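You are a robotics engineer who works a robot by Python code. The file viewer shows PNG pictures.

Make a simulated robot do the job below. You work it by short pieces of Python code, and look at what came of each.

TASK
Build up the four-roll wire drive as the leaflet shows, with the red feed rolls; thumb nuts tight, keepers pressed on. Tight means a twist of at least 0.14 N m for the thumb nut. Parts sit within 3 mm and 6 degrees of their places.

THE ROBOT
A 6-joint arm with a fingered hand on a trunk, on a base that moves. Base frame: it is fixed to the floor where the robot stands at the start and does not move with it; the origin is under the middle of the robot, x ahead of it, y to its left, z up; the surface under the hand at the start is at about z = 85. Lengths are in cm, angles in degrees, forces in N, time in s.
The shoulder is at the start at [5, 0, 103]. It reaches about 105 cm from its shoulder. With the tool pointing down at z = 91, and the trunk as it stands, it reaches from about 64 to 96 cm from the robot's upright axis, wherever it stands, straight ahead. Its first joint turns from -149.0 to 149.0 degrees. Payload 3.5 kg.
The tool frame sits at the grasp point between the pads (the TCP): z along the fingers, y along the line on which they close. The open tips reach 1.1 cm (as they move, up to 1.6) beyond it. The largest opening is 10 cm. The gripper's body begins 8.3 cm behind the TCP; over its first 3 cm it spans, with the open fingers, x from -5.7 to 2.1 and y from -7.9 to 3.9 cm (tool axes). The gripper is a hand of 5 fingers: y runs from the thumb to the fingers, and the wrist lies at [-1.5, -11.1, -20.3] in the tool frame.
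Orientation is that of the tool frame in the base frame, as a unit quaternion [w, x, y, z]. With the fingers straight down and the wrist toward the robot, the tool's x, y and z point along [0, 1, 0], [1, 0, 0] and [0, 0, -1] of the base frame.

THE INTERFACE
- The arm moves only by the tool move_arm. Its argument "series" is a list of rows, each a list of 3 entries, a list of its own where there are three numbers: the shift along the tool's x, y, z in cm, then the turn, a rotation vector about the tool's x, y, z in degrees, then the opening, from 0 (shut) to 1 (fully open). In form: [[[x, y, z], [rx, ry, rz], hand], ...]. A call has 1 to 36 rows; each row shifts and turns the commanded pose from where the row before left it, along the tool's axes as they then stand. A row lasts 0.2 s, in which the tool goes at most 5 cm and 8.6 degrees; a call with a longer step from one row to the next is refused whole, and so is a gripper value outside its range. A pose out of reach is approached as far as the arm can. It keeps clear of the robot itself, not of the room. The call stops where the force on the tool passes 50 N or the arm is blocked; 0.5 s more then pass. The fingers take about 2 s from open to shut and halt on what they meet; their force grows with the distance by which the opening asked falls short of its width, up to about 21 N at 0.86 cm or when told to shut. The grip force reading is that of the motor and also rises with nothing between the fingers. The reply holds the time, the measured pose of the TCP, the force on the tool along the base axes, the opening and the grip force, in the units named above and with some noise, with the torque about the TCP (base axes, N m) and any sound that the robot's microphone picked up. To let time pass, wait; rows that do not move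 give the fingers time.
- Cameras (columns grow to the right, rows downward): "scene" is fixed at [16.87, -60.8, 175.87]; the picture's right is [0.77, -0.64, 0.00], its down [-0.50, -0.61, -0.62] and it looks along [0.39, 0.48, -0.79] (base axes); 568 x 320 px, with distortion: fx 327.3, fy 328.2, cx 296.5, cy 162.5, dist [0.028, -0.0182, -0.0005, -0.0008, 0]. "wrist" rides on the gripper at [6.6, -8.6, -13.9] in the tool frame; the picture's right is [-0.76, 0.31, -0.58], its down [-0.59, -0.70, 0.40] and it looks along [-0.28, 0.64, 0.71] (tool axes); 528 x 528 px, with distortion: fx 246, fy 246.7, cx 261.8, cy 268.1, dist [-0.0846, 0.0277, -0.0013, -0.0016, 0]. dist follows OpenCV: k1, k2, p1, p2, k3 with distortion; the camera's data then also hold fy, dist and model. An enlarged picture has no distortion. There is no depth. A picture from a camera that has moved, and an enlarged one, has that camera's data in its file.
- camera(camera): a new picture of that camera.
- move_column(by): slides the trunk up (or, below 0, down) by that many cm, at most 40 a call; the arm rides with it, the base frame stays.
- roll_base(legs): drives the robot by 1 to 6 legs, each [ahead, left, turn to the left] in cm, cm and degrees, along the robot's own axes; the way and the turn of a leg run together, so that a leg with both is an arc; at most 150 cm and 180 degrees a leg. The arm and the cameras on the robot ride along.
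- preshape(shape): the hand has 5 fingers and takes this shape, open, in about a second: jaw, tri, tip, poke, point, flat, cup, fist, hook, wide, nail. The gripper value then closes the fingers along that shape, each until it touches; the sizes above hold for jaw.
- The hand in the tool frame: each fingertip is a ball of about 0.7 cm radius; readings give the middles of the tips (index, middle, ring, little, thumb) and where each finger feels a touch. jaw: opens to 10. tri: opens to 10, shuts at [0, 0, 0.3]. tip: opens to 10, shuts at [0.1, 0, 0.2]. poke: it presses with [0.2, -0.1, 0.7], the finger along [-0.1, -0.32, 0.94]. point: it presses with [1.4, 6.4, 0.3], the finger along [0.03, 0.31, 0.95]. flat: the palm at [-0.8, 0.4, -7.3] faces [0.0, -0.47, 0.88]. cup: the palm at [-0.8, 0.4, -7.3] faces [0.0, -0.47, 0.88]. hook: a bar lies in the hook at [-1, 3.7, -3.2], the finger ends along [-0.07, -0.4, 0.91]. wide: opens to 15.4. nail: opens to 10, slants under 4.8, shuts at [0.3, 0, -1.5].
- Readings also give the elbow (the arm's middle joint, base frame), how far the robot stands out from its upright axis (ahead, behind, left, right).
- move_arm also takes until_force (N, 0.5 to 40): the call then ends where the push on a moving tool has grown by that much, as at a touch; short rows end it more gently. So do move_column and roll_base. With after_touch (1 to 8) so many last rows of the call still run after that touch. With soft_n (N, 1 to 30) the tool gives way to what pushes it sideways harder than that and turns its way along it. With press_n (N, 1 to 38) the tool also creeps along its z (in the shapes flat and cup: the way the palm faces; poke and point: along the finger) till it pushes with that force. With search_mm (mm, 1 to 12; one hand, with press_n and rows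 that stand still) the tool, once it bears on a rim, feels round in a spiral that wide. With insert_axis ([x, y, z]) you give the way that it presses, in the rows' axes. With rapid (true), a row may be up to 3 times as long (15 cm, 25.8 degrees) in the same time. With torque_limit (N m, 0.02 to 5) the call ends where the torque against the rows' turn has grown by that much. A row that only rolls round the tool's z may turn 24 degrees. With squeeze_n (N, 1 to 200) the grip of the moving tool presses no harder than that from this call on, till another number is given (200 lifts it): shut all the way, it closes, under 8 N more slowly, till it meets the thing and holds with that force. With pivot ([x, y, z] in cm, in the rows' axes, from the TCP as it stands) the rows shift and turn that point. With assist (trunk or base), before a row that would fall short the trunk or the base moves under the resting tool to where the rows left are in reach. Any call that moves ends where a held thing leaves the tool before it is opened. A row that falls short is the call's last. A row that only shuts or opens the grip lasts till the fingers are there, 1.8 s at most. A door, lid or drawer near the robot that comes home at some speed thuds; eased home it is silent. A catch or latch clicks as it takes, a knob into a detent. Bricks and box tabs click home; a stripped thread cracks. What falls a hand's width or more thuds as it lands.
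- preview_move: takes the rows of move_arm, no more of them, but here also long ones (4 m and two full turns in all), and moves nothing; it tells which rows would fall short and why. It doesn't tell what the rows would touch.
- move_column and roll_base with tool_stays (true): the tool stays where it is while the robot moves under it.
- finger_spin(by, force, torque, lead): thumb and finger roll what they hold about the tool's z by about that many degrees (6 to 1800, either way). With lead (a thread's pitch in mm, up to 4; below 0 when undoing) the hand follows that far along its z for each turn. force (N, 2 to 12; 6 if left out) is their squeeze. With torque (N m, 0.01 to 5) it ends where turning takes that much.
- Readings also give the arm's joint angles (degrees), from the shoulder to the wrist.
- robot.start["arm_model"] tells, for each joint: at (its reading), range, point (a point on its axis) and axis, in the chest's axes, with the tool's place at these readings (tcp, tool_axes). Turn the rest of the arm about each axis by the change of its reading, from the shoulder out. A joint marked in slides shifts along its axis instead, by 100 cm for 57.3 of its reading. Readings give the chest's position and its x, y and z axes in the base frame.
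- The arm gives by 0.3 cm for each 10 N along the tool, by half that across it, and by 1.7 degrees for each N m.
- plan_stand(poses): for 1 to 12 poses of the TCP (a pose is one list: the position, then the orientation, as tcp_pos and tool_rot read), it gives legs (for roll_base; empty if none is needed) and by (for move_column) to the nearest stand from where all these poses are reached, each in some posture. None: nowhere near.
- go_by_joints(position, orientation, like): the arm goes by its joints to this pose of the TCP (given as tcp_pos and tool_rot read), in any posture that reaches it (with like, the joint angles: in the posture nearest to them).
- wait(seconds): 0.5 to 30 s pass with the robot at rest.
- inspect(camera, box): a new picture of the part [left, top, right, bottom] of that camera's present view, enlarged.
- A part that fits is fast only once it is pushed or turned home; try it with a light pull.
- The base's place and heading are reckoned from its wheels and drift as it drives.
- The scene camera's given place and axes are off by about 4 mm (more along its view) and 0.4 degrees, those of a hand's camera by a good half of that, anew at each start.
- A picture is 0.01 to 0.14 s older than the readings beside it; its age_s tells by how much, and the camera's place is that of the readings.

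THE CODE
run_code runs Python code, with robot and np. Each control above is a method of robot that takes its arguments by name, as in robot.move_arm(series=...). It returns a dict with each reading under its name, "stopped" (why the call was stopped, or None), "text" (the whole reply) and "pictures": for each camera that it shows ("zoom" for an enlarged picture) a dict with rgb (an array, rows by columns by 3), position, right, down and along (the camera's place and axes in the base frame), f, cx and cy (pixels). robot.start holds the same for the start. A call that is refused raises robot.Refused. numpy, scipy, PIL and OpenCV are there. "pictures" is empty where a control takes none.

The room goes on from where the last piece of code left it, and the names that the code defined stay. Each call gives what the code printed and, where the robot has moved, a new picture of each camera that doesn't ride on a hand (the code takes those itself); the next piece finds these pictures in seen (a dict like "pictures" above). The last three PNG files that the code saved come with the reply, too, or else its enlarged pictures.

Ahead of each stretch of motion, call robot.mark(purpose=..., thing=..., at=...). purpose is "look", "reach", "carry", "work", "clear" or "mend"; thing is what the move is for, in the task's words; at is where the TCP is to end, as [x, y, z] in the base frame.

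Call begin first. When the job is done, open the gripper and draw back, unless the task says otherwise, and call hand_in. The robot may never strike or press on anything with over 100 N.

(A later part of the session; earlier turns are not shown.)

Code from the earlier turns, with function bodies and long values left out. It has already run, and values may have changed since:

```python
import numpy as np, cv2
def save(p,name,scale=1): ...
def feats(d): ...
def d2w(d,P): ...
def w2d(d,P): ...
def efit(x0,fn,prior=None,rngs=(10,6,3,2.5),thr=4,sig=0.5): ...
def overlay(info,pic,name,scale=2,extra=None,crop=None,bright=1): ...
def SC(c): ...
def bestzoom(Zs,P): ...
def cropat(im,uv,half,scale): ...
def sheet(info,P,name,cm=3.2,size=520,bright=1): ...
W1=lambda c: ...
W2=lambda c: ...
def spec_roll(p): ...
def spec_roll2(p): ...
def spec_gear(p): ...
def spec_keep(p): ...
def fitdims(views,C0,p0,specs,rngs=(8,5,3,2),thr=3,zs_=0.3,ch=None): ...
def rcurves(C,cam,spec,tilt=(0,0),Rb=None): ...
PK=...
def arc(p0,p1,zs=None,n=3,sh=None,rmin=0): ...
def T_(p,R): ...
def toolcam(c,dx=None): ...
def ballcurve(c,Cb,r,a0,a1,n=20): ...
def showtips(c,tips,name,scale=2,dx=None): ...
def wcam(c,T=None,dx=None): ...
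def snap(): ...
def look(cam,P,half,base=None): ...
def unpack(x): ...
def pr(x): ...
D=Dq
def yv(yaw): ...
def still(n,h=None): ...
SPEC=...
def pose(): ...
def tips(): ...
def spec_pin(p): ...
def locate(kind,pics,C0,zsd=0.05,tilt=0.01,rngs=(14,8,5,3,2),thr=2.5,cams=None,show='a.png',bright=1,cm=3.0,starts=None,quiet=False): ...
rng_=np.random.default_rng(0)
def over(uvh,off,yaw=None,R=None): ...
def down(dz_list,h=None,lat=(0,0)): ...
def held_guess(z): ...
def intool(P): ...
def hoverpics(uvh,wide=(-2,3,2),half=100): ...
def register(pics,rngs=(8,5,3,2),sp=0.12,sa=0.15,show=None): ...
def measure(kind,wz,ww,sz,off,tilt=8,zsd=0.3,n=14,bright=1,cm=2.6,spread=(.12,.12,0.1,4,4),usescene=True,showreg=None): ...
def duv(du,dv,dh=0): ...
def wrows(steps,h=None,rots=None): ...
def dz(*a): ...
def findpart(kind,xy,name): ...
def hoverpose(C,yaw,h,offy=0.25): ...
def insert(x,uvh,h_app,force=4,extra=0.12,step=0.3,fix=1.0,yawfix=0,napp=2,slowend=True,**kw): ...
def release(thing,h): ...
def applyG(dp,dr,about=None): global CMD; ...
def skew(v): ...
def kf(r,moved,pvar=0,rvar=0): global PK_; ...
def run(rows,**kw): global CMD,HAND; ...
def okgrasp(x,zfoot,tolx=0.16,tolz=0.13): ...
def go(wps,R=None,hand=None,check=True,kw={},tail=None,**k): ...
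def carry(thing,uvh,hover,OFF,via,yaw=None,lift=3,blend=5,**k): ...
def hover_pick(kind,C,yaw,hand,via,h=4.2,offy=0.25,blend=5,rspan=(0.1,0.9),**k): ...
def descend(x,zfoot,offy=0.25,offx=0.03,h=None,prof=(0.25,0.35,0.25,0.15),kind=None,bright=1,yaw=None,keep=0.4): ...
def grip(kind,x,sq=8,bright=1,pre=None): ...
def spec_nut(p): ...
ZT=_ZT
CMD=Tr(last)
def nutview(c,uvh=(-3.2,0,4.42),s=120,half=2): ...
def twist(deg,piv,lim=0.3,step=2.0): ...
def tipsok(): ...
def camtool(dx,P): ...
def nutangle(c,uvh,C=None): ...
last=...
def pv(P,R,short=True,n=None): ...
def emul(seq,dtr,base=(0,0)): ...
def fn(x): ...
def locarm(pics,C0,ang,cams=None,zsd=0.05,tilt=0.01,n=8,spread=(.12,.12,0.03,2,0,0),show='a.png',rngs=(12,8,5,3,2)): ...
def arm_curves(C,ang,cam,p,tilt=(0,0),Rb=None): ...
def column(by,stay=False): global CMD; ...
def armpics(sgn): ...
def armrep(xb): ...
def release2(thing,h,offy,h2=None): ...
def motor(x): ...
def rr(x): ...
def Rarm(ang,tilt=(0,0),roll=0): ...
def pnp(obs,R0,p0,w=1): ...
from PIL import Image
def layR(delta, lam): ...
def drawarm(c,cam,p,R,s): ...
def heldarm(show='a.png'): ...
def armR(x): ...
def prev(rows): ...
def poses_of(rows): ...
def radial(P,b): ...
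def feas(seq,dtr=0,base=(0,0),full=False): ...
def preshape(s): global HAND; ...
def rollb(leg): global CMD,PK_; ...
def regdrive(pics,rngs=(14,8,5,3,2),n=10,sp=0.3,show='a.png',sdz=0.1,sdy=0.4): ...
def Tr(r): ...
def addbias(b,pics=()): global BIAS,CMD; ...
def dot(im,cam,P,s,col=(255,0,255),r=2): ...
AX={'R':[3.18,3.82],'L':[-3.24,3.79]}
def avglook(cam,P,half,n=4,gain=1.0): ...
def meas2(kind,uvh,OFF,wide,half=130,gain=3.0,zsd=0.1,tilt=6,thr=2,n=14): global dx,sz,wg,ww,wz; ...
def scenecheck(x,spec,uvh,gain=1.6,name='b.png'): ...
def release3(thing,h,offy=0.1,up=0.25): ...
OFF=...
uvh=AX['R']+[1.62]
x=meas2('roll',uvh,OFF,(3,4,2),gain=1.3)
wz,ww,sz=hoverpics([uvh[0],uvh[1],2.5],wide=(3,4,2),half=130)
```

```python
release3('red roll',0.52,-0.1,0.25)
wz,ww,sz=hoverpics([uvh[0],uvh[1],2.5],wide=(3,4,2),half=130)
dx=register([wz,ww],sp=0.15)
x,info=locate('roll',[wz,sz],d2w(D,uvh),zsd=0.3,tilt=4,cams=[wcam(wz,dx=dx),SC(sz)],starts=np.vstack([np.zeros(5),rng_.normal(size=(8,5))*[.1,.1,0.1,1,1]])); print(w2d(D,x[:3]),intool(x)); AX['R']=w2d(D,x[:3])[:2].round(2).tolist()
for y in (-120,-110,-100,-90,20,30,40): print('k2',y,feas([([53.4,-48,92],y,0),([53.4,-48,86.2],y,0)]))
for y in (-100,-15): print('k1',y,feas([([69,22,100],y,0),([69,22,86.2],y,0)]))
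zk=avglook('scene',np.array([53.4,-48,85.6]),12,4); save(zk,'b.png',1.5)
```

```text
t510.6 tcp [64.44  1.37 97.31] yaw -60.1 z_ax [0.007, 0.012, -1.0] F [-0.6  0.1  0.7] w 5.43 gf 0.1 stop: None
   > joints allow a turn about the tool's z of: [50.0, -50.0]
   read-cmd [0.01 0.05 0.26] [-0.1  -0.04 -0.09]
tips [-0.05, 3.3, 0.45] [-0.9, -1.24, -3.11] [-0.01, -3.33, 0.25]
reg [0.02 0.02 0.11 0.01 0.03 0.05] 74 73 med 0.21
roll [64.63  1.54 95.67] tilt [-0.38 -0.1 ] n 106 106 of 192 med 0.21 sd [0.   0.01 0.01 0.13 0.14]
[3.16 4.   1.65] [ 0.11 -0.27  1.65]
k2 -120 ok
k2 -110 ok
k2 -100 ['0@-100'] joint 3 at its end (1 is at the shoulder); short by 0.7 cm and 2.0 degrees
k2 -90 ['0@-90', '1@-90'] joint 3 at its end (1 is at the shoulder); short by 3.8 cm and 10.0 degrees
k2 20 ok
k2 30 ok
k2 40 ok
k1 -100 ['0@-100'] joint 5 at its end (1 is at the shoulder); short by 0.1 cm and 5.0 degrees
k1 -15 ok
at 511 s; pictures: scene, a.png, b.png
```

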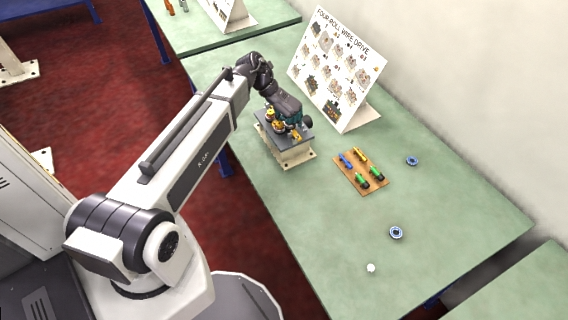

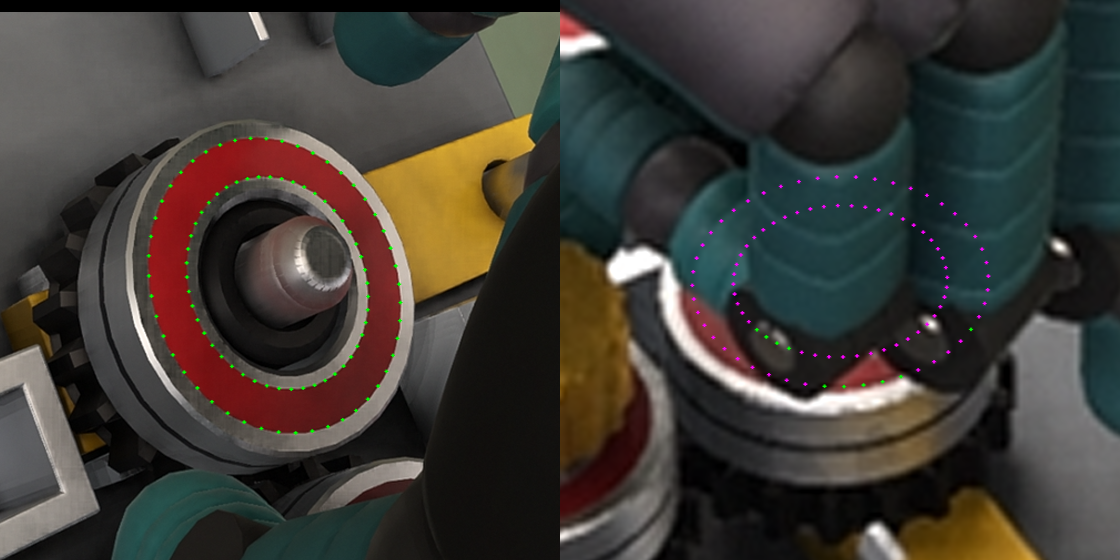

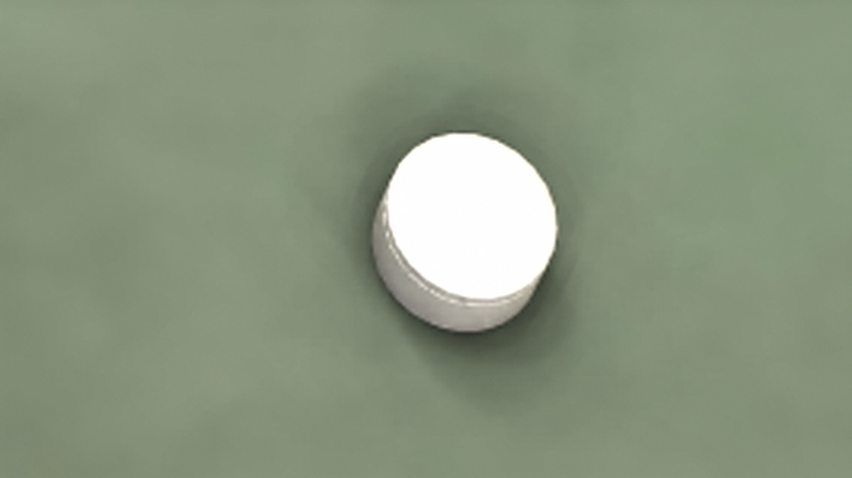

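```python
SPEC['keeper']=(spec_keep(PK),None)
xk,info=locate('keeper',[zk],np.array([53.4,-48,ZT]),zsd=0.01,starts=np.vstack([np.zeros(5),rng_.normal(size=(20,5))*[.3,.3,0,0,0]]),show=None)
C=xk[:3].copy(); robot.mark(purpose='reach',thing='keeper',at=hoverpose(C,-112,1.2,0.1).tolist())
p0=pose()[0]
x,c=hover_pick('keeper',C,-112,0.34,[p0+[0,0,5.5],[65,-18,102],[59,-42,95]],h=3.4,offy=0.1,rspan=(0.12,0.8),blend=4,hspan=(0.15,0.7))
save(c,'b.png',1.5)
```

```text
keeper [ 53.15 -47.84  85.02] tilt [ 0. -0.] n 52 52 of 71 med 0.12 sd [0.   0.   0.01 0.01 0.01]
t515.5 tcp [ 52.96 -47.5   88.75] yaw -111.7 z_ax [-0.001, 0.004, -1.0] F [0.2 0.5 0.1] w 2.99 gf 0.0 stop: None
   > joints allow a turn about the tool's z of: [90.0, -10.0]
   read-cmd [0.01 0.1  0.33] [0.25 0.07 0.32]
tips [0.0, 2.45, 0.37] [-0.9, -1.24, -3.11] [0.04, -2.55, 0.31]
keeper [ 53.01 -47.94  84.85] tilt [-0.  0.] n 68 59 of 71 med 0.34 sd [0.01 0.01 0.02 0.01 0.01]
in tool [-0.04  0.36  3.9 ]
at 515 s; pictures: scene, a.png, b.png
```

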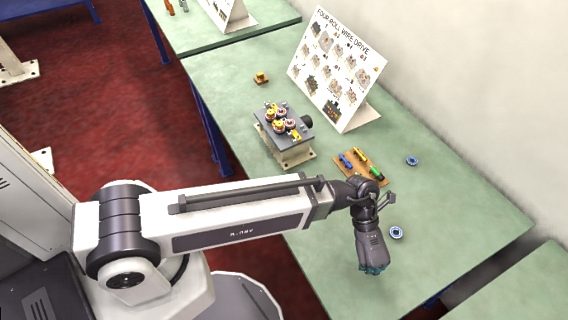

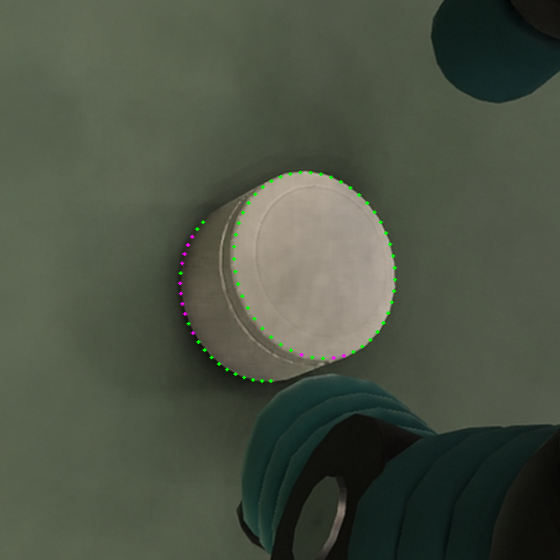

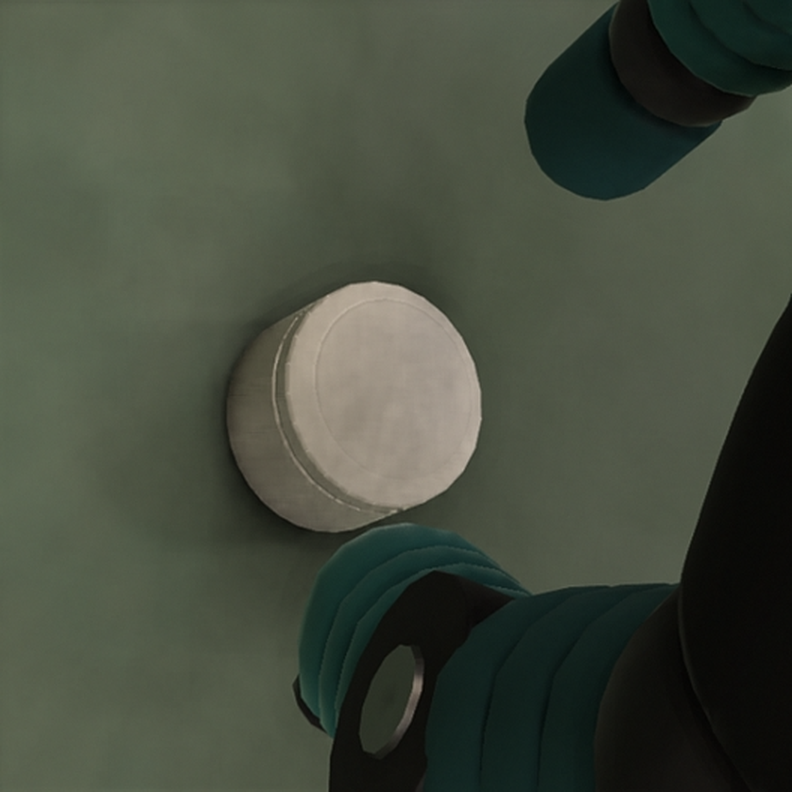

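```python
ca=avglook('wrist',x[:3]+[0,0,1],44,3,1.3)
def spk(p): return [('far',p['R'],p['h'],1,85),('near',p['Rb'],0.03,1,70),('side',p['Rb'],(0.2,0.9),1),('near',p['Rt'],p['h2'],1,70)]
def fn(v):
    p=dict(zip(('R','h','Rb','Rt','h2'),v[2:7])); Cw=np.r_[v[:2],85.08]; Cs=np.r_[v[7:9],85.03]
    return [(ca,wcam(ca),*rcurves(Cw,wcam(ca),spk(p)),None),(zk,SC(zk),*rcurves(Cs,SC(zk),spk(p)[:3]),None)]
v0=np.r_[53.1,-47.8,0.98,1.2,0.98,0.93,1.22,53.15,-47.84]
v,info=efit(v0,fn,lambda v:(v-v0)/np.array([1,1,.1,.1,.1,.1,.1,1,1]),(8,5,3,2),2.5); print(v.round(3),info['n'],info['inl'],info['med'],info['sd'].round(3))
Image.fromarray(overlay(info,ca,None,1.6)).save('a.png'); Image.fromarray(overlay(info,zk,None,1.6)).save('b.png')
```

```text
[ 53.12 -47.88   0.99   1.16   0.99   0.99   1.11  53.18 -47.83] 156 156 0.21895111374191914 [0.   0.   0.   0.01 0.   0.01 0.01 0.   0.  ]
at 515 s; pictures: a.png, b.png
```

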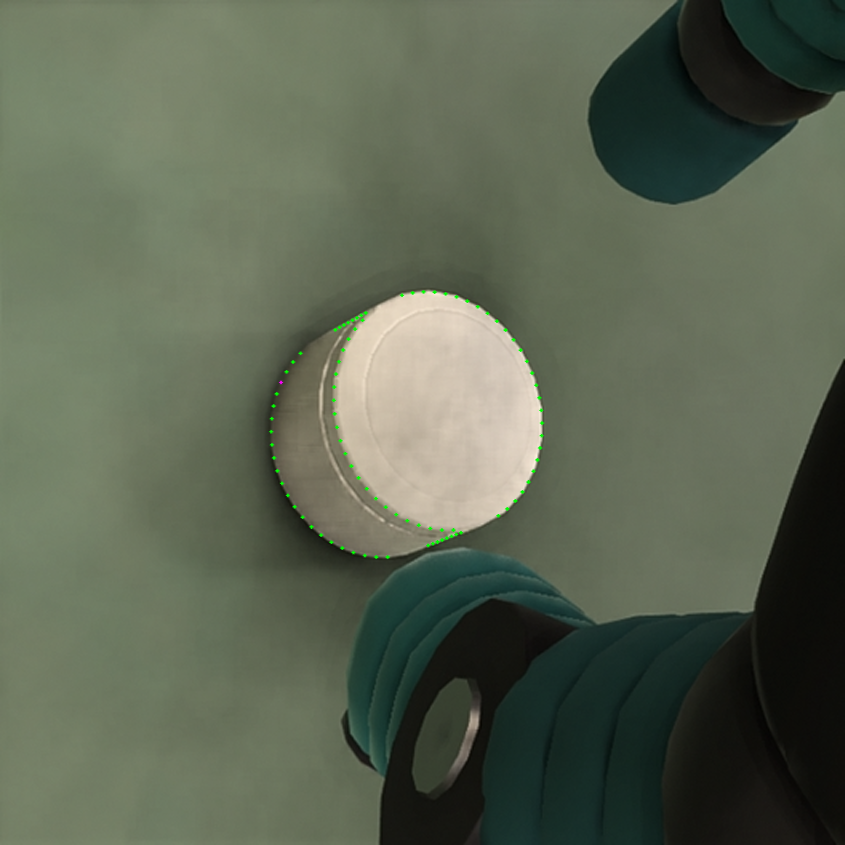

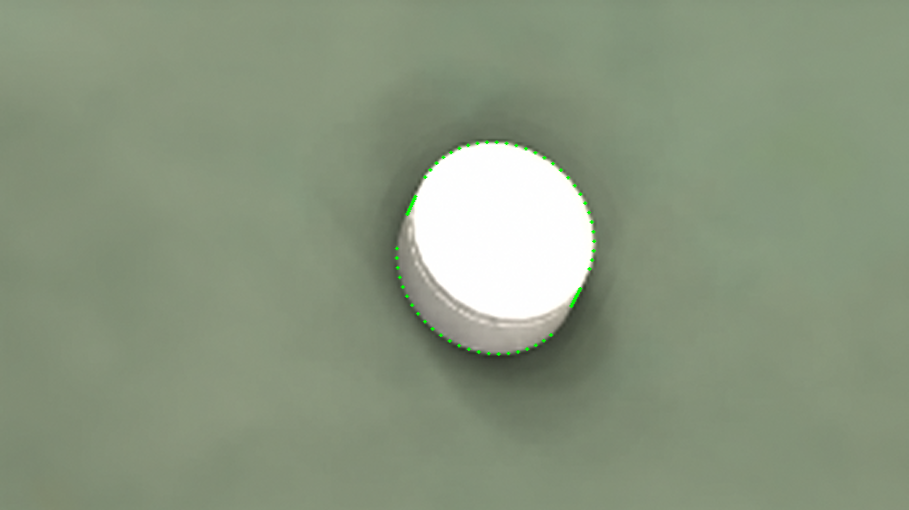

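```python
PK2=dict(zip(('R','h','Rb','Rt','h2'),v[2:7])); SPEC['keeper']=(spk(PK2),None)
x=np.r_[v[:2],85.08,0,0]; print(intool(x))
x=descend(x,1.14,offy=0.05,kind='keeper')
print(okgrasp(x,1.17,tolx=0.13,tolz=0.1))
if okgrasp(x,1.17,tolx=0.13,tolz=0.1): OFF=grip('keeper',x,sq=6)
```

```text
[0.04 0.26 3.67]
t516.4 tcp [ 52.91 -47.82  86.13] yaw -111.7 z_ax [0.0, 0.002, -1.0] F [0.7 1.1 4.6] w 3.03 gf 0.2 stop: None
   > touch: [-, -, -, -, [0.37, -2.8, 1.19]]
   > joints allow a turn about the tool's z of: [90.0, -10.0]
   read-cmd [ 0.02 -0.1   0.07] [ 0.11 -0.02  0.32]
keeper [ 53.19 -47.92  84.97] tilt [ 0. -0.] n 90 90 of 90 med 0.28 sd [0.01 0.01 0.01 0.01 0.01]
part in tool [ 0.04 -0.05  1.16]
True
t518.1 tcp [ 52.9  -47.81  86.1 ] yaw -111.7 z_ax [0.001, 0.004, -1.0] F [ 1.  -0.6  3.8] w 1.57 gf 6.2 stop: None
   > mean force: [0.69, 1.18, 4.64]
   > touch: [[0.06, 0.9, 0.19], -, -, -, [0.18, -1.47, 0.63]]
   > joints allow a turn about the tool's z of: [90.0, -10.0]
   read-cmd [ 0.01 -0.07  0.02] [ 0.23 -0.04  0.3 ]
tips [0.11, 1.32, 0.31] [-0.87, -1.41, -3.73] [-0.04, -1.59, 0.29]
keeper [ 53.19 -47.89  85.03] tilt [ 1.28 -0.71] n 57 57 of 90 med 0.22 sd [0.01 0.01 0.02 0.35 0.18]
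in tool [ 0.04 -0.07  1.07]
at 518 s; pictures: scene, a.png, b.png
```

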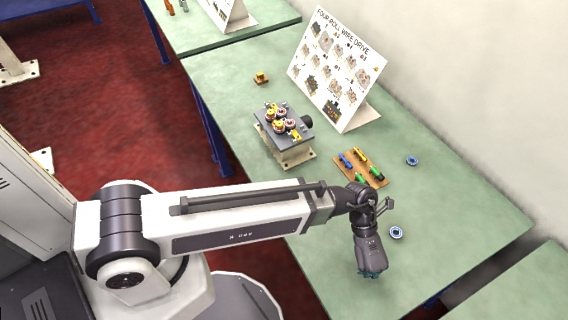

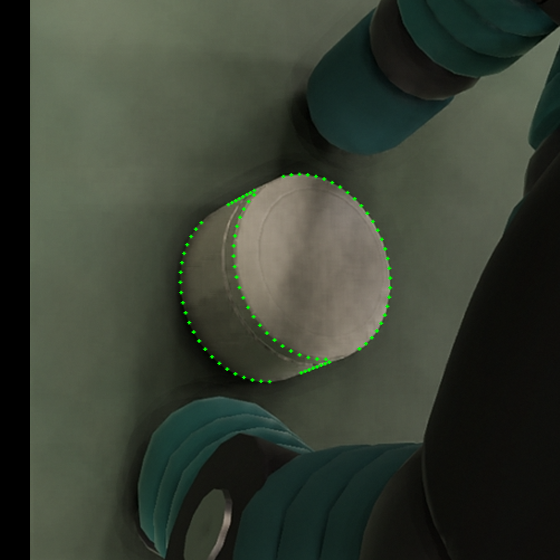

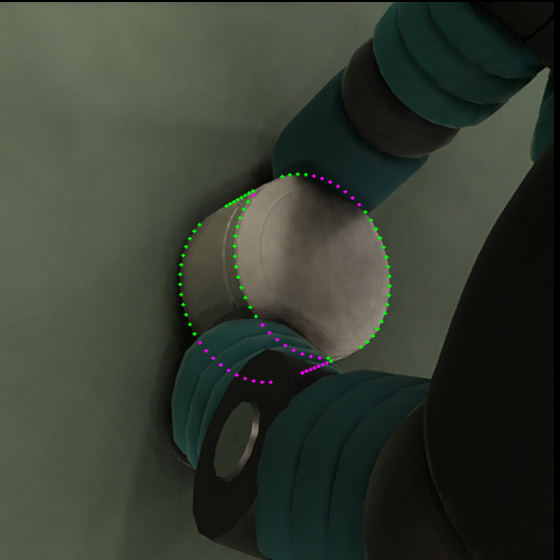

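```python
OFF=np.array([0.04,-0.07,1.12]); uvh=[3.17,3.95,2.85]
carry('keeper',uvh,4.35,OFF,[[60,-38,95],[65,-14,102]],yaw=-62,lift=3,v=3.8,rspan=(0.2,0.9))
x=meas2('keeper',uvh,OFF,(3,4,2),gain=1.2,zsd=0.2)
scenecheck(x,[('near',0.99,0.03,1,100),('top',0.99,1.16,1)],uvh,gain=1.0)
```

```text
t523.5 tcp [64.27  1.65 99.6 ] yaw -61.6 z_ax [0.002, 0.0, -1.0] F [0.5 0.  0.8] w 1.78 gf 6.3 stop: None
   > touch: [[0.14, 0.9, 0.16], -, -, -, [0.01, -0.98, 0.21]]
   > joints allow a turn about the tool's z of: [40.0, -50.0]
   read-cmd [-0.09  0.05  0.12] [ 0.03 -0.11  0.35]
tips [0.16, 1.29, 0.32] [-0.8, -1.5, -4.9] [-0.04, -1.59, 0.29]
reg [ 0.11  0.    0.05  0.07 -0.1   0.15] 202 202 med 0.16
keeper [64.52  1.59 98.55] tilt [-0.67  0.03] n 51 51 of 90 med 0.16 sd [0.   0.02 0.02 0.27 0.28]
in tool [ 0.06 -0.06  1.05]
drive frame [3.22 3.88 4.55] tilt [-0.61 -0.16]
at 523 s; pictures: scene, a.png, b.png
```

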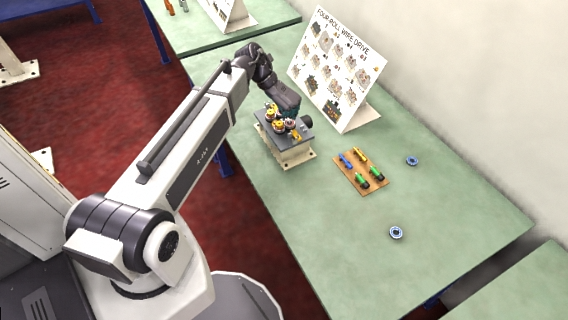

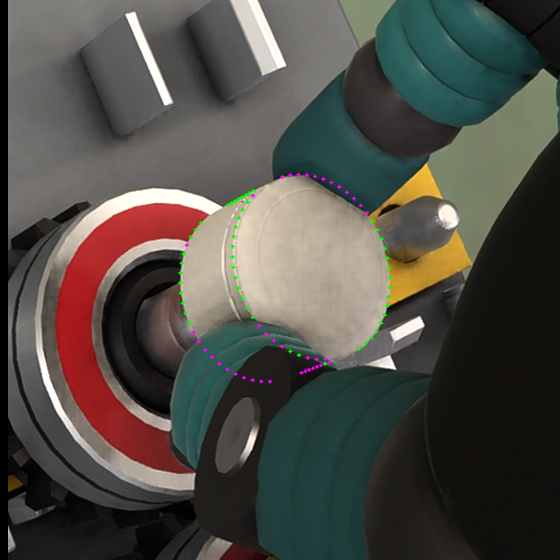

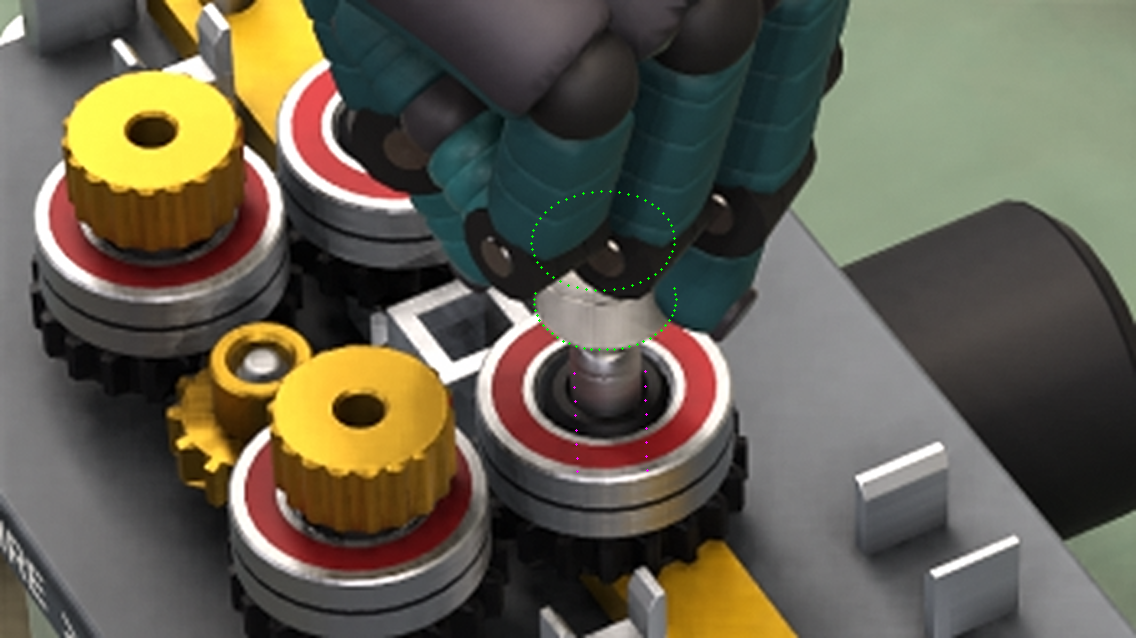

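```python
insert(x,[3.18,3.87,2.85],4.1,force=4,napp=2,step=0.18,extra=0.2)
wz,ww,sz=hoverpics([uvh[0],uvh[1],3.5],wide=(3,4,2),half=130)
x=meas2('keeper',uvh,OFF,(3,4,2),gain=1.2,zsd=0.3)
scenecheck(x,[('near',0.99,0.03,1,100),('top',0.99,1.16,1)],uvh,gain=1.0)
```

```text
t526.3 tcp [64.37  1.61 98.15] yaw -61.6 z_ax [-0.0, 0.008, -1.0] F [ 0.6 -1.3  2.2] w 1.15 gf 6.4 stop: stopped in row 12: the force on the tool changed by as much as was asked; the commanded pose now lies on the row's line, as far along as the tool got
   > touch: [[0.18, 0.89, 0.11], -, -, -, [0.14, -1.06, 0.29]]
   > joints allow a turn about the tool's z of: [50.0, -50.0]
   > stopped in row 12: the force on the tool changed by as much as was asked; the commanded pose now lies on the row's line, as far along as the tool got
   read-cmd [ 0.03 -0.03  0.54] [-0.15 -0.15  0.34]
tips [0.16, 1.29, 0.32] [-0.8, -1.5, -4.9] [0.15, -1.67, 0.44]
foot now about h=3.10 (seat 2.85)
reg [ 0.03  0.14  0.04  0.01 -0.12  0.1 ] 158 158 med 0.16
keeper [64.58  1.51 97.08] tilt [-2.44  0.91] n 54 53 of 90 med 0.27 sd [0.   0.02 0.02 0.3  0.3 ]
in tool [ 0.01 -0.04  1.07]
drive frame [3.19 3.85 2.97] tilt [-2.34  0.79]
at 526 s; pictures: scene, a.png, b.png
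```

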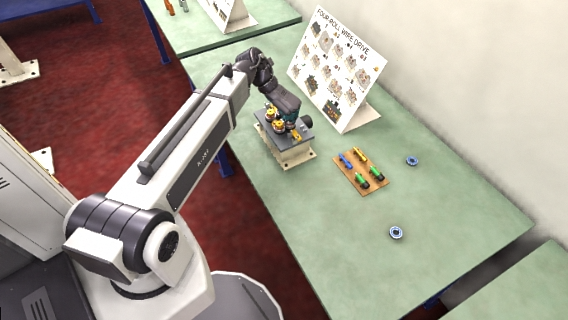

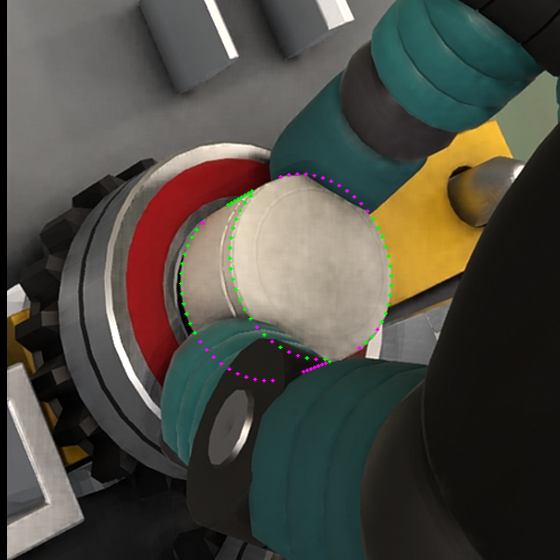

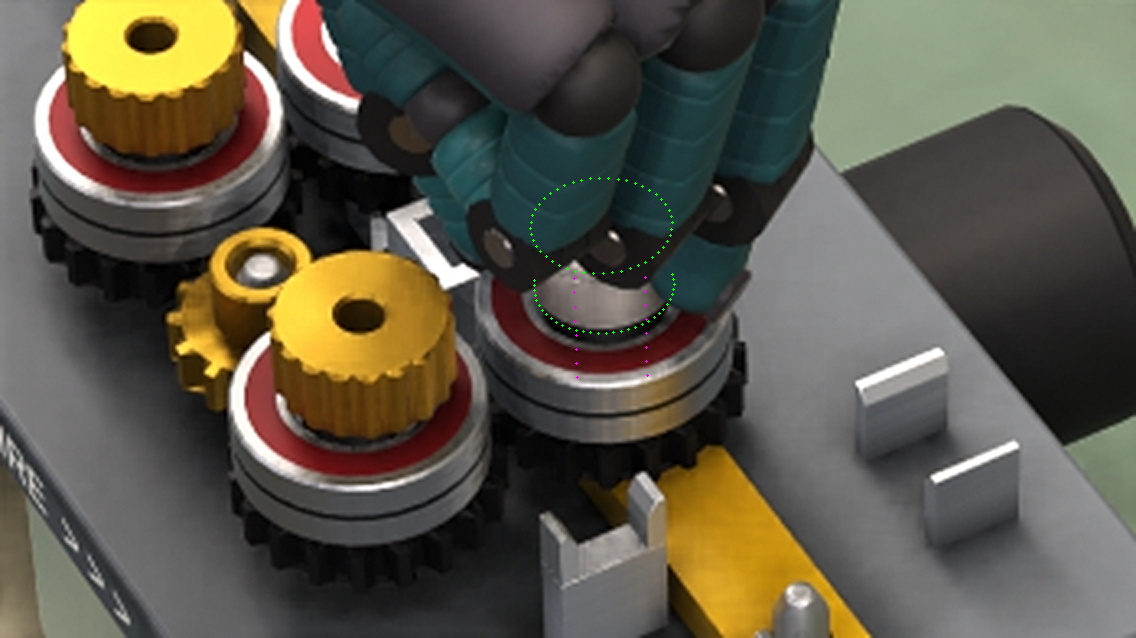

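```python
robot.mark(purpose='work',thing='keeper',at=(pose()[0]-[0,0,0.2]).tolist())
run(still(2,0.0)+wrows(dz(0.1,0.1,0.1,0.1,0.1,0.1,0.1,0.1)),until_force=12,squeeze_n=17); tips()
x=meas2('keeper',uvh,OFF,(3,4,2),gain=1.2,zsd=0.6)
scenecheck(x,[('near',0.99,0.03,1,100),('top',0.99,1.16,1)],uvh,gain=1.0)
```

```text
t528.5 tcp [64.47  1.52 98.03] yaw -61.6 z_ax [-0.002, 0.01, -1.0] F [-1.5 -0.1  1.1] w 1.0 gf 17.0 stop: stopped in row 9: the force on the tool changed by as much as was asked; the commanded pose now lies on the row's line, as far along as the tool got
   > touch: [[0.11, 0.75, 0.16], -, -, -, [0.08, -1.08, 0.25]]
   > joints allow a turn about the tool's z of: [50.0, -50.0]
   > stopped in row 9: the force on the tool changed by as much as was asked; the commanded pose now lies on the row's line, as far along as the tool got
   read-cmd [ 0.13 -0.11  0.58] [-0.06 -0.01  0.33]
tips [0.03, 1.16, 0.31] [-0.8, -1.5, -4.9] [0.04, -1.41, 0.35]
reg [ 0.09  0.13 -0.02 -0.01 -0.04  0.1 ] 152 149 med 0.19
keeper [64.68  1.48 97.04] tilt [-1.85  1.14] n 44 44 of 90 med 0.14 sd [0.   0.02 0.02 0.25 0.29]
in tool [ 0.04 -0.09  0.99]
drive frame [3.22 3.91 3.03] tilt [-1.8   1.06]
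at 529 s; pictures: scene, a.png, b.png
```

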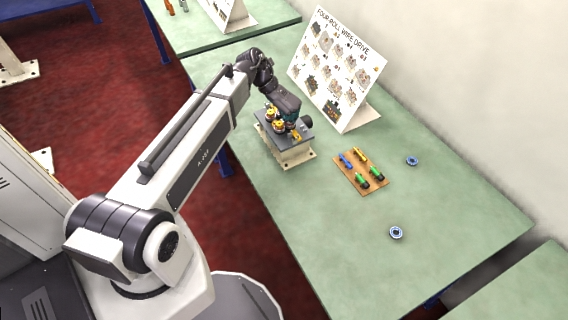

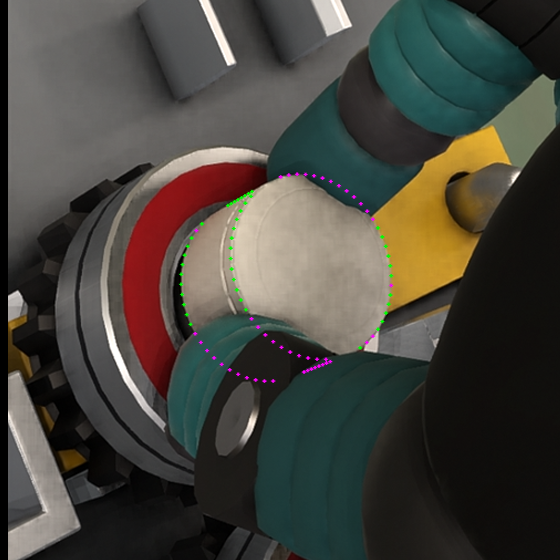

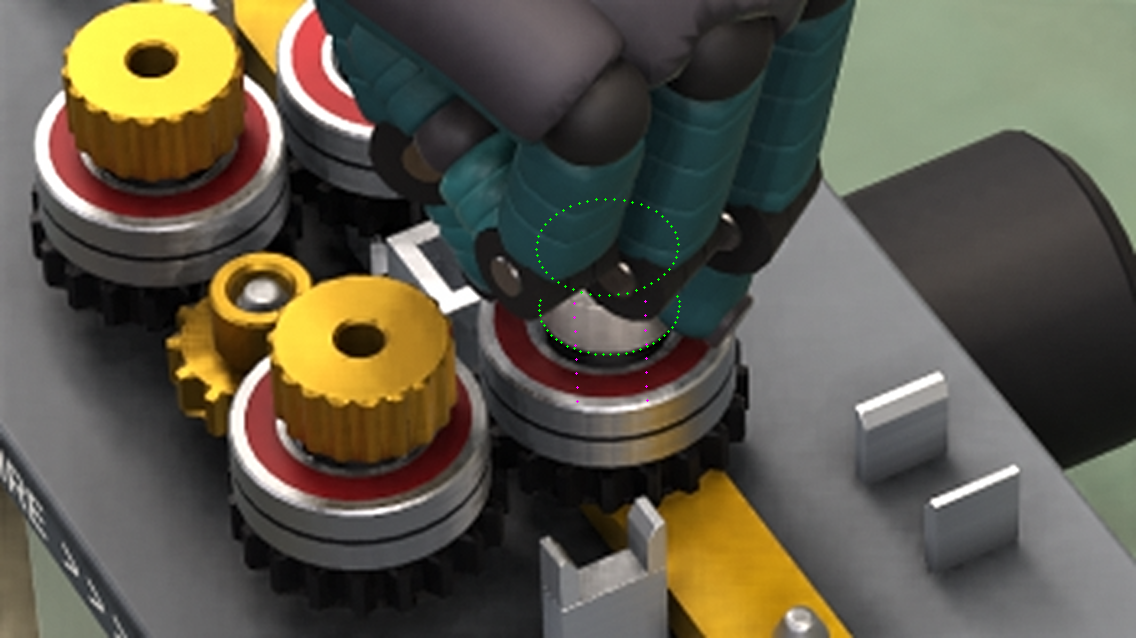

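```python
kp=intool(x); print('keeper in tool',kp)
R=pose()[1]
rows=[[[0,0,0],[0,0,0],0.3],[[0,0,-0.6],[0,0,0],0.3],[[0,0.15,-0.7],[0,0,0],0.3],[[kp[0]-0.2,kp[1]+0.55,-0.4],[0,0,0],0.22],[[0,0,0],[0,0,0],0.0]]
run(rows,squeeze_n=21); tips()
wz,ww,sz=hoverpics([uvh[0],uvh[1],3.5],wide=(3,4,2),half=130)
x,info=locate('keeper',[wz],x[:3],zsd=0.15,tilt=4,starts=np.vstack([np.zeros(5),rng_.normal(size=(8,5))*[.1,.1,0.03,1,1]]),thr=2); print('in tool',intool(x))
save(avglook('scene',x[:3],24,2,1),'b.png',1.8)
```

```text
keeper in tool [-0.08 -0.17  0.99]
t532.1 tcp [64.48  1.24 99.52] yaw -61.6 z_ax [-0.0, 0.008, -1.0] F [-0.2  0.   0. ] w 0.01 gf 20.9 stop: None
   > joints allow a turn about the tool's z of: [40.0, -50.0]
   read-cmd [ 0.11  0.25 -0.2 ] [-0.14 -0.15  0.32]
tips [0.35, 0.22, -0.06] [-0.9, -1.05, -3.31] [0.01, -0.61, 0.33]
keeper [64.76  1.7  96.97] tilt [-0.56  0.26] n 57 55 of 90 med 0.21 sd [0.01 0.02 0.05 0.2  0.22]
in tool [ 0.33 -0.48  2.56]
at 533 s; pictures: scene, a.png, b.png
```

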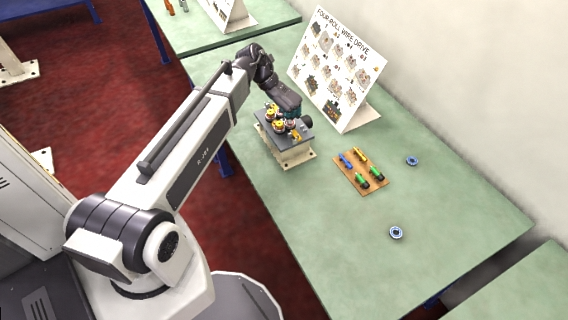

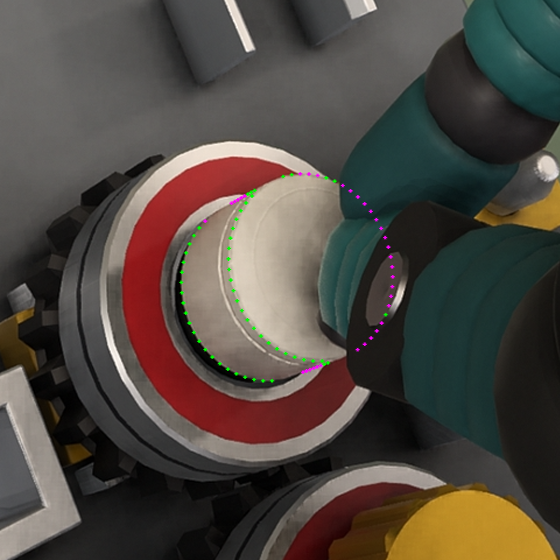

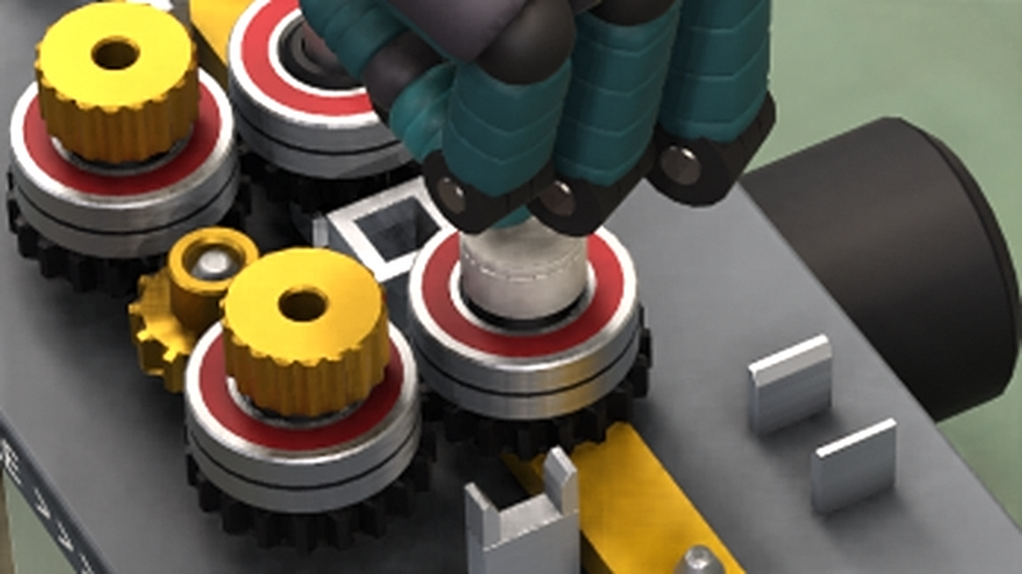

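```python
robot.mark(purpose='work',thing='keeper',at=(pose()[0]-[0,0,0.45]).tolist())
run([[[0.15,0.2,0.08],[0,0,0],0.0]]+down([0.1,0.1,0.1,0.1]),until_force=3); z_t=last['tcp_pos'][2]
r=run(still(8,0.0),press_n=25); tips(); print(r['text'])
wz,ww,sz=hoverpics([uvh[0],uvh[1],3.5],wide=(3,4,2),half=130)
save(wz,'a.png',1.4); save(avglook('scene',x[:3],24,2,1),'b.png',1.8)
```

```text
t534.3 tcp [64.63  0.93 99.47] yaw -61.6 z_ax [-0.0, 0.008, -1.0] F [0.1 0.2 0.4] w 0.01 gf 21.3 stop: stopped in row 4: the force on the tool changed by as much as was asked; the commanded pose now lies on the row's line, as far along as the tool got
   > joints allow a turn about the tool's z of: [40.0, -50.0]
   > heard: snap
   > stopped in row 4: the force on the tool changed by as much as was asked; the commanded pose now lies on the row's line, as far along as the tool got
   read-cmd [ 0.01 -0.01  0.23] [-0.14 -0.14  0.32]
t536.5 tcp [64.66  0.88 99.42] yaw -61.8 z_ax [0.004, 0.017, -1.0] F [ 0.3  3.6 25.4] w 0.01 gf 20.7 stop: None
   > mean force: [-0.82, 4.35, 21.93]
   > touch: [-, -, -, -, [0.12, -0.8, 0.96]]
   > joints allow a turn about the tool's z of: [50.0, -50.0]
   read-cmd [ 0.04 -0.05 -0.05] [ 0.39 -0.36  0.2 ]
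tips [0.28, 0.24, 0.01] [-0.91, -1.32, -4.04] [-0.1, -0.73, 0.19]
t: 536.5
tcp_pos: [64.66, 0.88, 99.42]
tool_rot: [-0.008, 0.97, 0.244, 0.004]
force: [0.3, 3.6, 25.4]
mean force: [-0.82, 4.35, 21.93]
ft_torque: [0.24, 0.08, -0.05]
gripper_width: 0.01
gripper_force: 20.7
shape: tip
fingertips: [[0.28, 0.24, 0.01], [-0.91, -1.32, -4.04], [-2.5, -1.83, -4.69], [-3.25, -1.75, -5.47], [-0.1, -0.73, 0.19]]
touch: [-, -, -, -, [0.12, -0.8, 0.96]]
joint angles: [-31.3, 88.5, 0.0, 5.1, -36.1, -90.1, 93.7]
elbow: [49.9, 4.26, 119.96]
joints allow a turn about the tool's z of: [50.0, -50.0]
trunk travel left (down, up): [-70.7, 0.3]
robot x, y, heading: [4.63, -19.84, 0.1]
stands out: [63.7, 32.9, 36.0, 31.0]
chest position: [4.53, -19.66, 121.17]
chest axes: [[1.0, -0.0005, 0.0023], [0.0005, 1.0, -0.001], [-0.0023, 0.001, 1.0]]
at 537 s; pictures: scene, a.png, b.png
```

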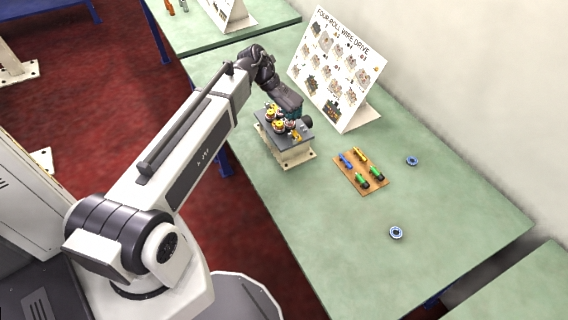

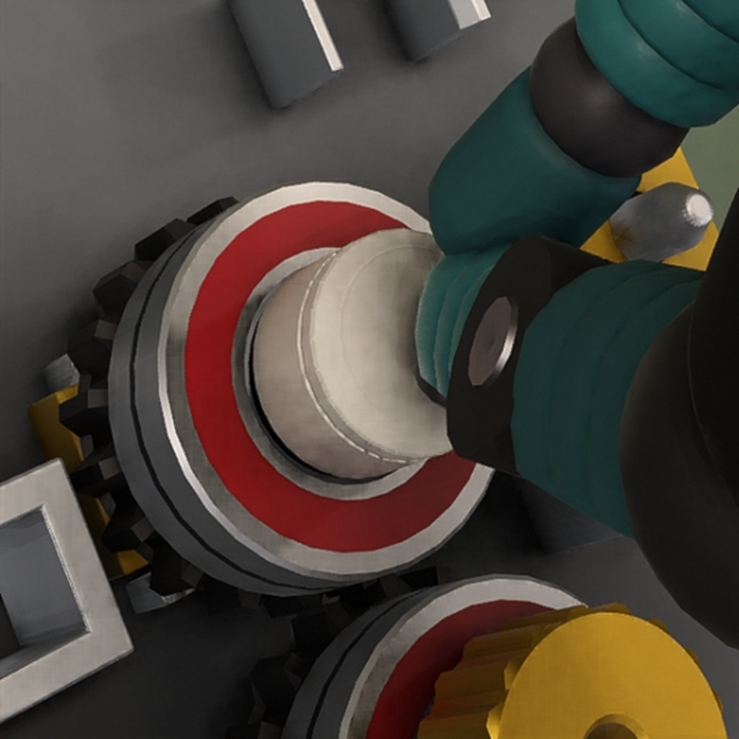

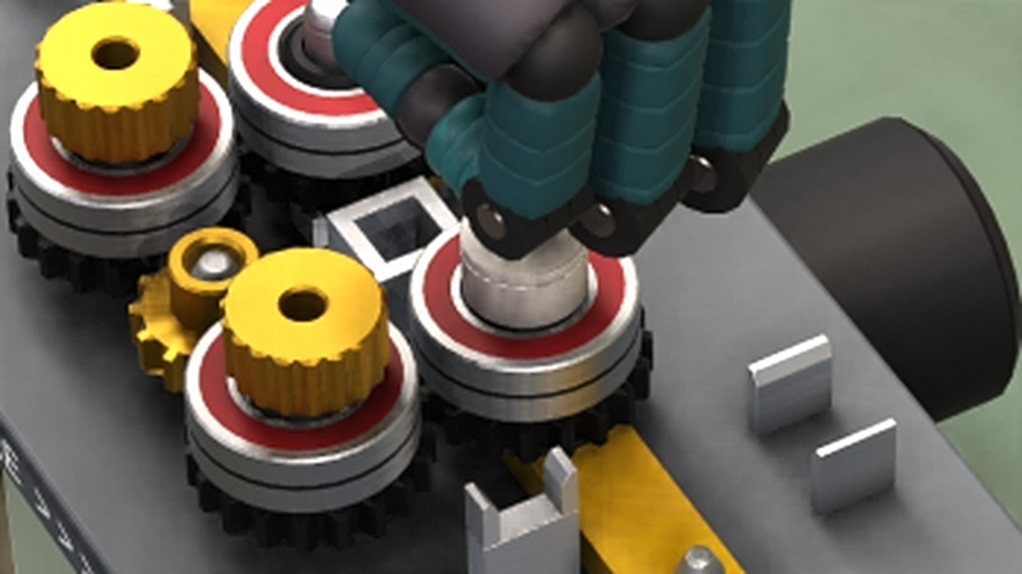

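```python
CMD[2,3]=last['tcp_pos'][2]-0.72
robot.mark(purpose='work',thing='keeper',at=over([3.2,3.87,2.85],[0,0,1.22],-62).tolist())
run([[[0,0,-0.6],[0,0,0],0.0],[[0,0,-0.45],[0,0,0],0.1],[[0.08,-0.35,0],[0,0,0],0.2],[[0.08,-0.35,0],[0,0,0],0.32]],squeeze_n=6); tips()
wz,ww,sz=hoverpics([uvh[0],uvh[1],3.5],wide=(3,4,2),half=130); dx=register([wz,ww],sp=0.15)
xk,info=locate('keeper',[wz],d2w(D,[3.2,3.87,2.85]),zsd=0.1,tilt=2,cams=[wcam(wz,dx=dx)],starts=np.vstack([np.zeros(5),rng_.normal(size=(8,5))*[.1,.1,0.03,1,1]]),thr=2,show=None); print('drive',w2d(D,xk[:3]))
xr_,info=locate('roll',[wz],d2w(D,[3.2,3.87,1.62]),zsd=0.1,tilt=2,cams=[wcam(wz,dx=dx)],starts=np.vstack([np.zeros(5),rng_.normal(size=(8,5))*[.1,.1,0.03,1,1]]),thr=2,show=None); print('roll',w2d(D,xr_[:3]))
x,info=locate('keeper',[wz],xk[:3],zsd=0.1,tilt=2,starts=np.vstack([np.zeros(5),rng_.normal(size=(8,5))*[.1,.1,0.03,1,1]]),thr=2); print('in tool',intool(x))
```

```text
t538.1 tcp [64.51  1.6  99.6 ] yaw -61.8 z_ax [-0.003, 0.012, -1.0] F [-1.   0.3 -0.5] w 1.37 gf 0.1 stop: None
   > joints allow a turn about the tool's z of: [40.0, -50.0]
   read-cmd [ 0.07 -0.   -0.16] [0.05 0.04 0.2 ]
tips [0.12, 1.52, 0.32] [-0.9, -1.16, -3.26] [0.04, -1.61, 0.31]
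reg [ 0.15  0.09  0.09 -0.01 -0.23  0.17] 142 142 med 0.18
keeper [64.55  1.43 96.89] tilt [0.01 0.62] n 68 67 of 90 med 0.20 sd [0.01 0.01 0.02 0.16 0.26]
drive [3.28 3.95 2.88]
roll [64.58  1.5  95.7 ] tilt [-0.48 -0.16] n 51 51 of 96 med 0.18 sd [0.01 0.02 0.03 0.33 0.24]
roll [3.22 3.96 1.68]
keeper [64.66  1.49 96.95] tilt [-0.2   0.81] n 68 67 of 90 med 0.20 sd [0.01 0.01 0.02 0.16 0.26]
in tool [-0.05 -0.03  2.65]
at 539 s; pictures: scene, a.png
```

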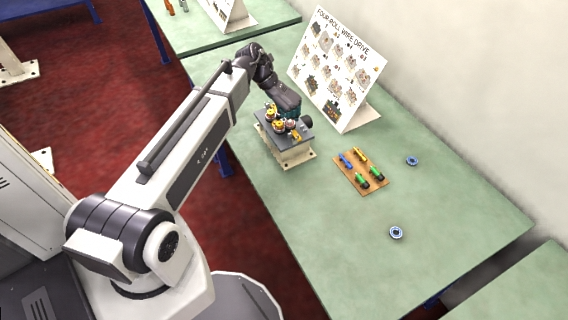

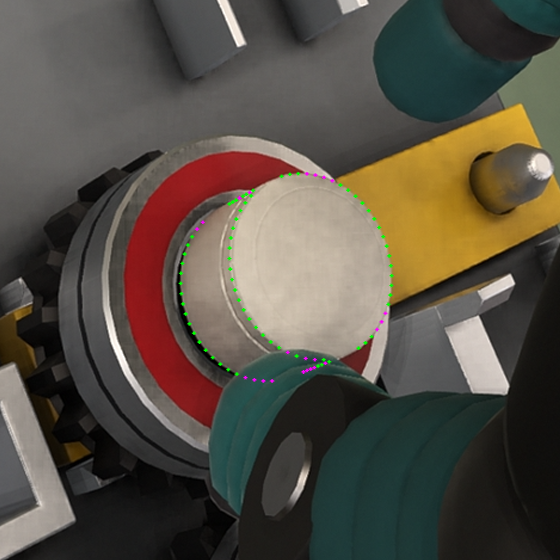

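```python
kp=intool(x)
run([[[kp[0]-0.05,kp[1],0.15],[0,0,0],0.32]]+down([0.45,0.45,0.25,0.12])+still(1,0.0),squeeze_n=7); tips()
s0=avglook('scene',xk[:3],24,2,1); z0=last['tcp_pos'][2]
run(down([-0.12,-0.12,-0.12])+still(2),until_force=3); tips()
s1=avglook('scene',xk[:3],24,2,1); print('rose',last['tcp_pos'][2]-z0)
Image.fromarray(np.vstack([s0['rgb'],s1['rgb']])).resize((852,957),Image.LANCZOS).save('a.png')
```

```text
t541.2 tcp [64.3   1.55 98.08] yaw -61.8 z_ax [-0.003, 0.012, -1.0] F [-0.6  1.8 -0.4] w 2.5 gf 6.7 stop: None
   > touch: [[0.01, 0.99, 0.2], -, -, -, [0.0, -0.88, 0.17]]
   > joints allow a turn about the tool's z of: [50.0, -50.0]
   read-cmd [-0.05 -0.05 -0.18] [0.05 0.04 0.19]
tips [0.08, 1.52, 0.26] [-0.92, -1.57, -3.96] [0.05, -1.51, 0.15]
t542.5 tcp [64.41  1.47 98.32] yaw -61.8 z_ax [-0.003, 0.012, -1.0] F [ 1.  -0.3 -0.7] w 1.91 gf 6.9 stop: None
   > mean force: [-0.17, -0.06, -1.32]
   > touch: [[-0.07, 1.15, 0.29], -, -, -, [0.01, -0.85, 0.23]]
   > joints allow a turn about the tool's z of: [40.0, -50.0]
   read-cmd [ 0.07 -0.11 -0.24] [0.05 0.04 0.19]
tips [0.12, 1.56, 0.27] [-0.8, -1.61, -4.95] [0.01, -1.42, 0.19]
rose 0.23999999999999488
at 543 s; pictures: scene, a.png
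```

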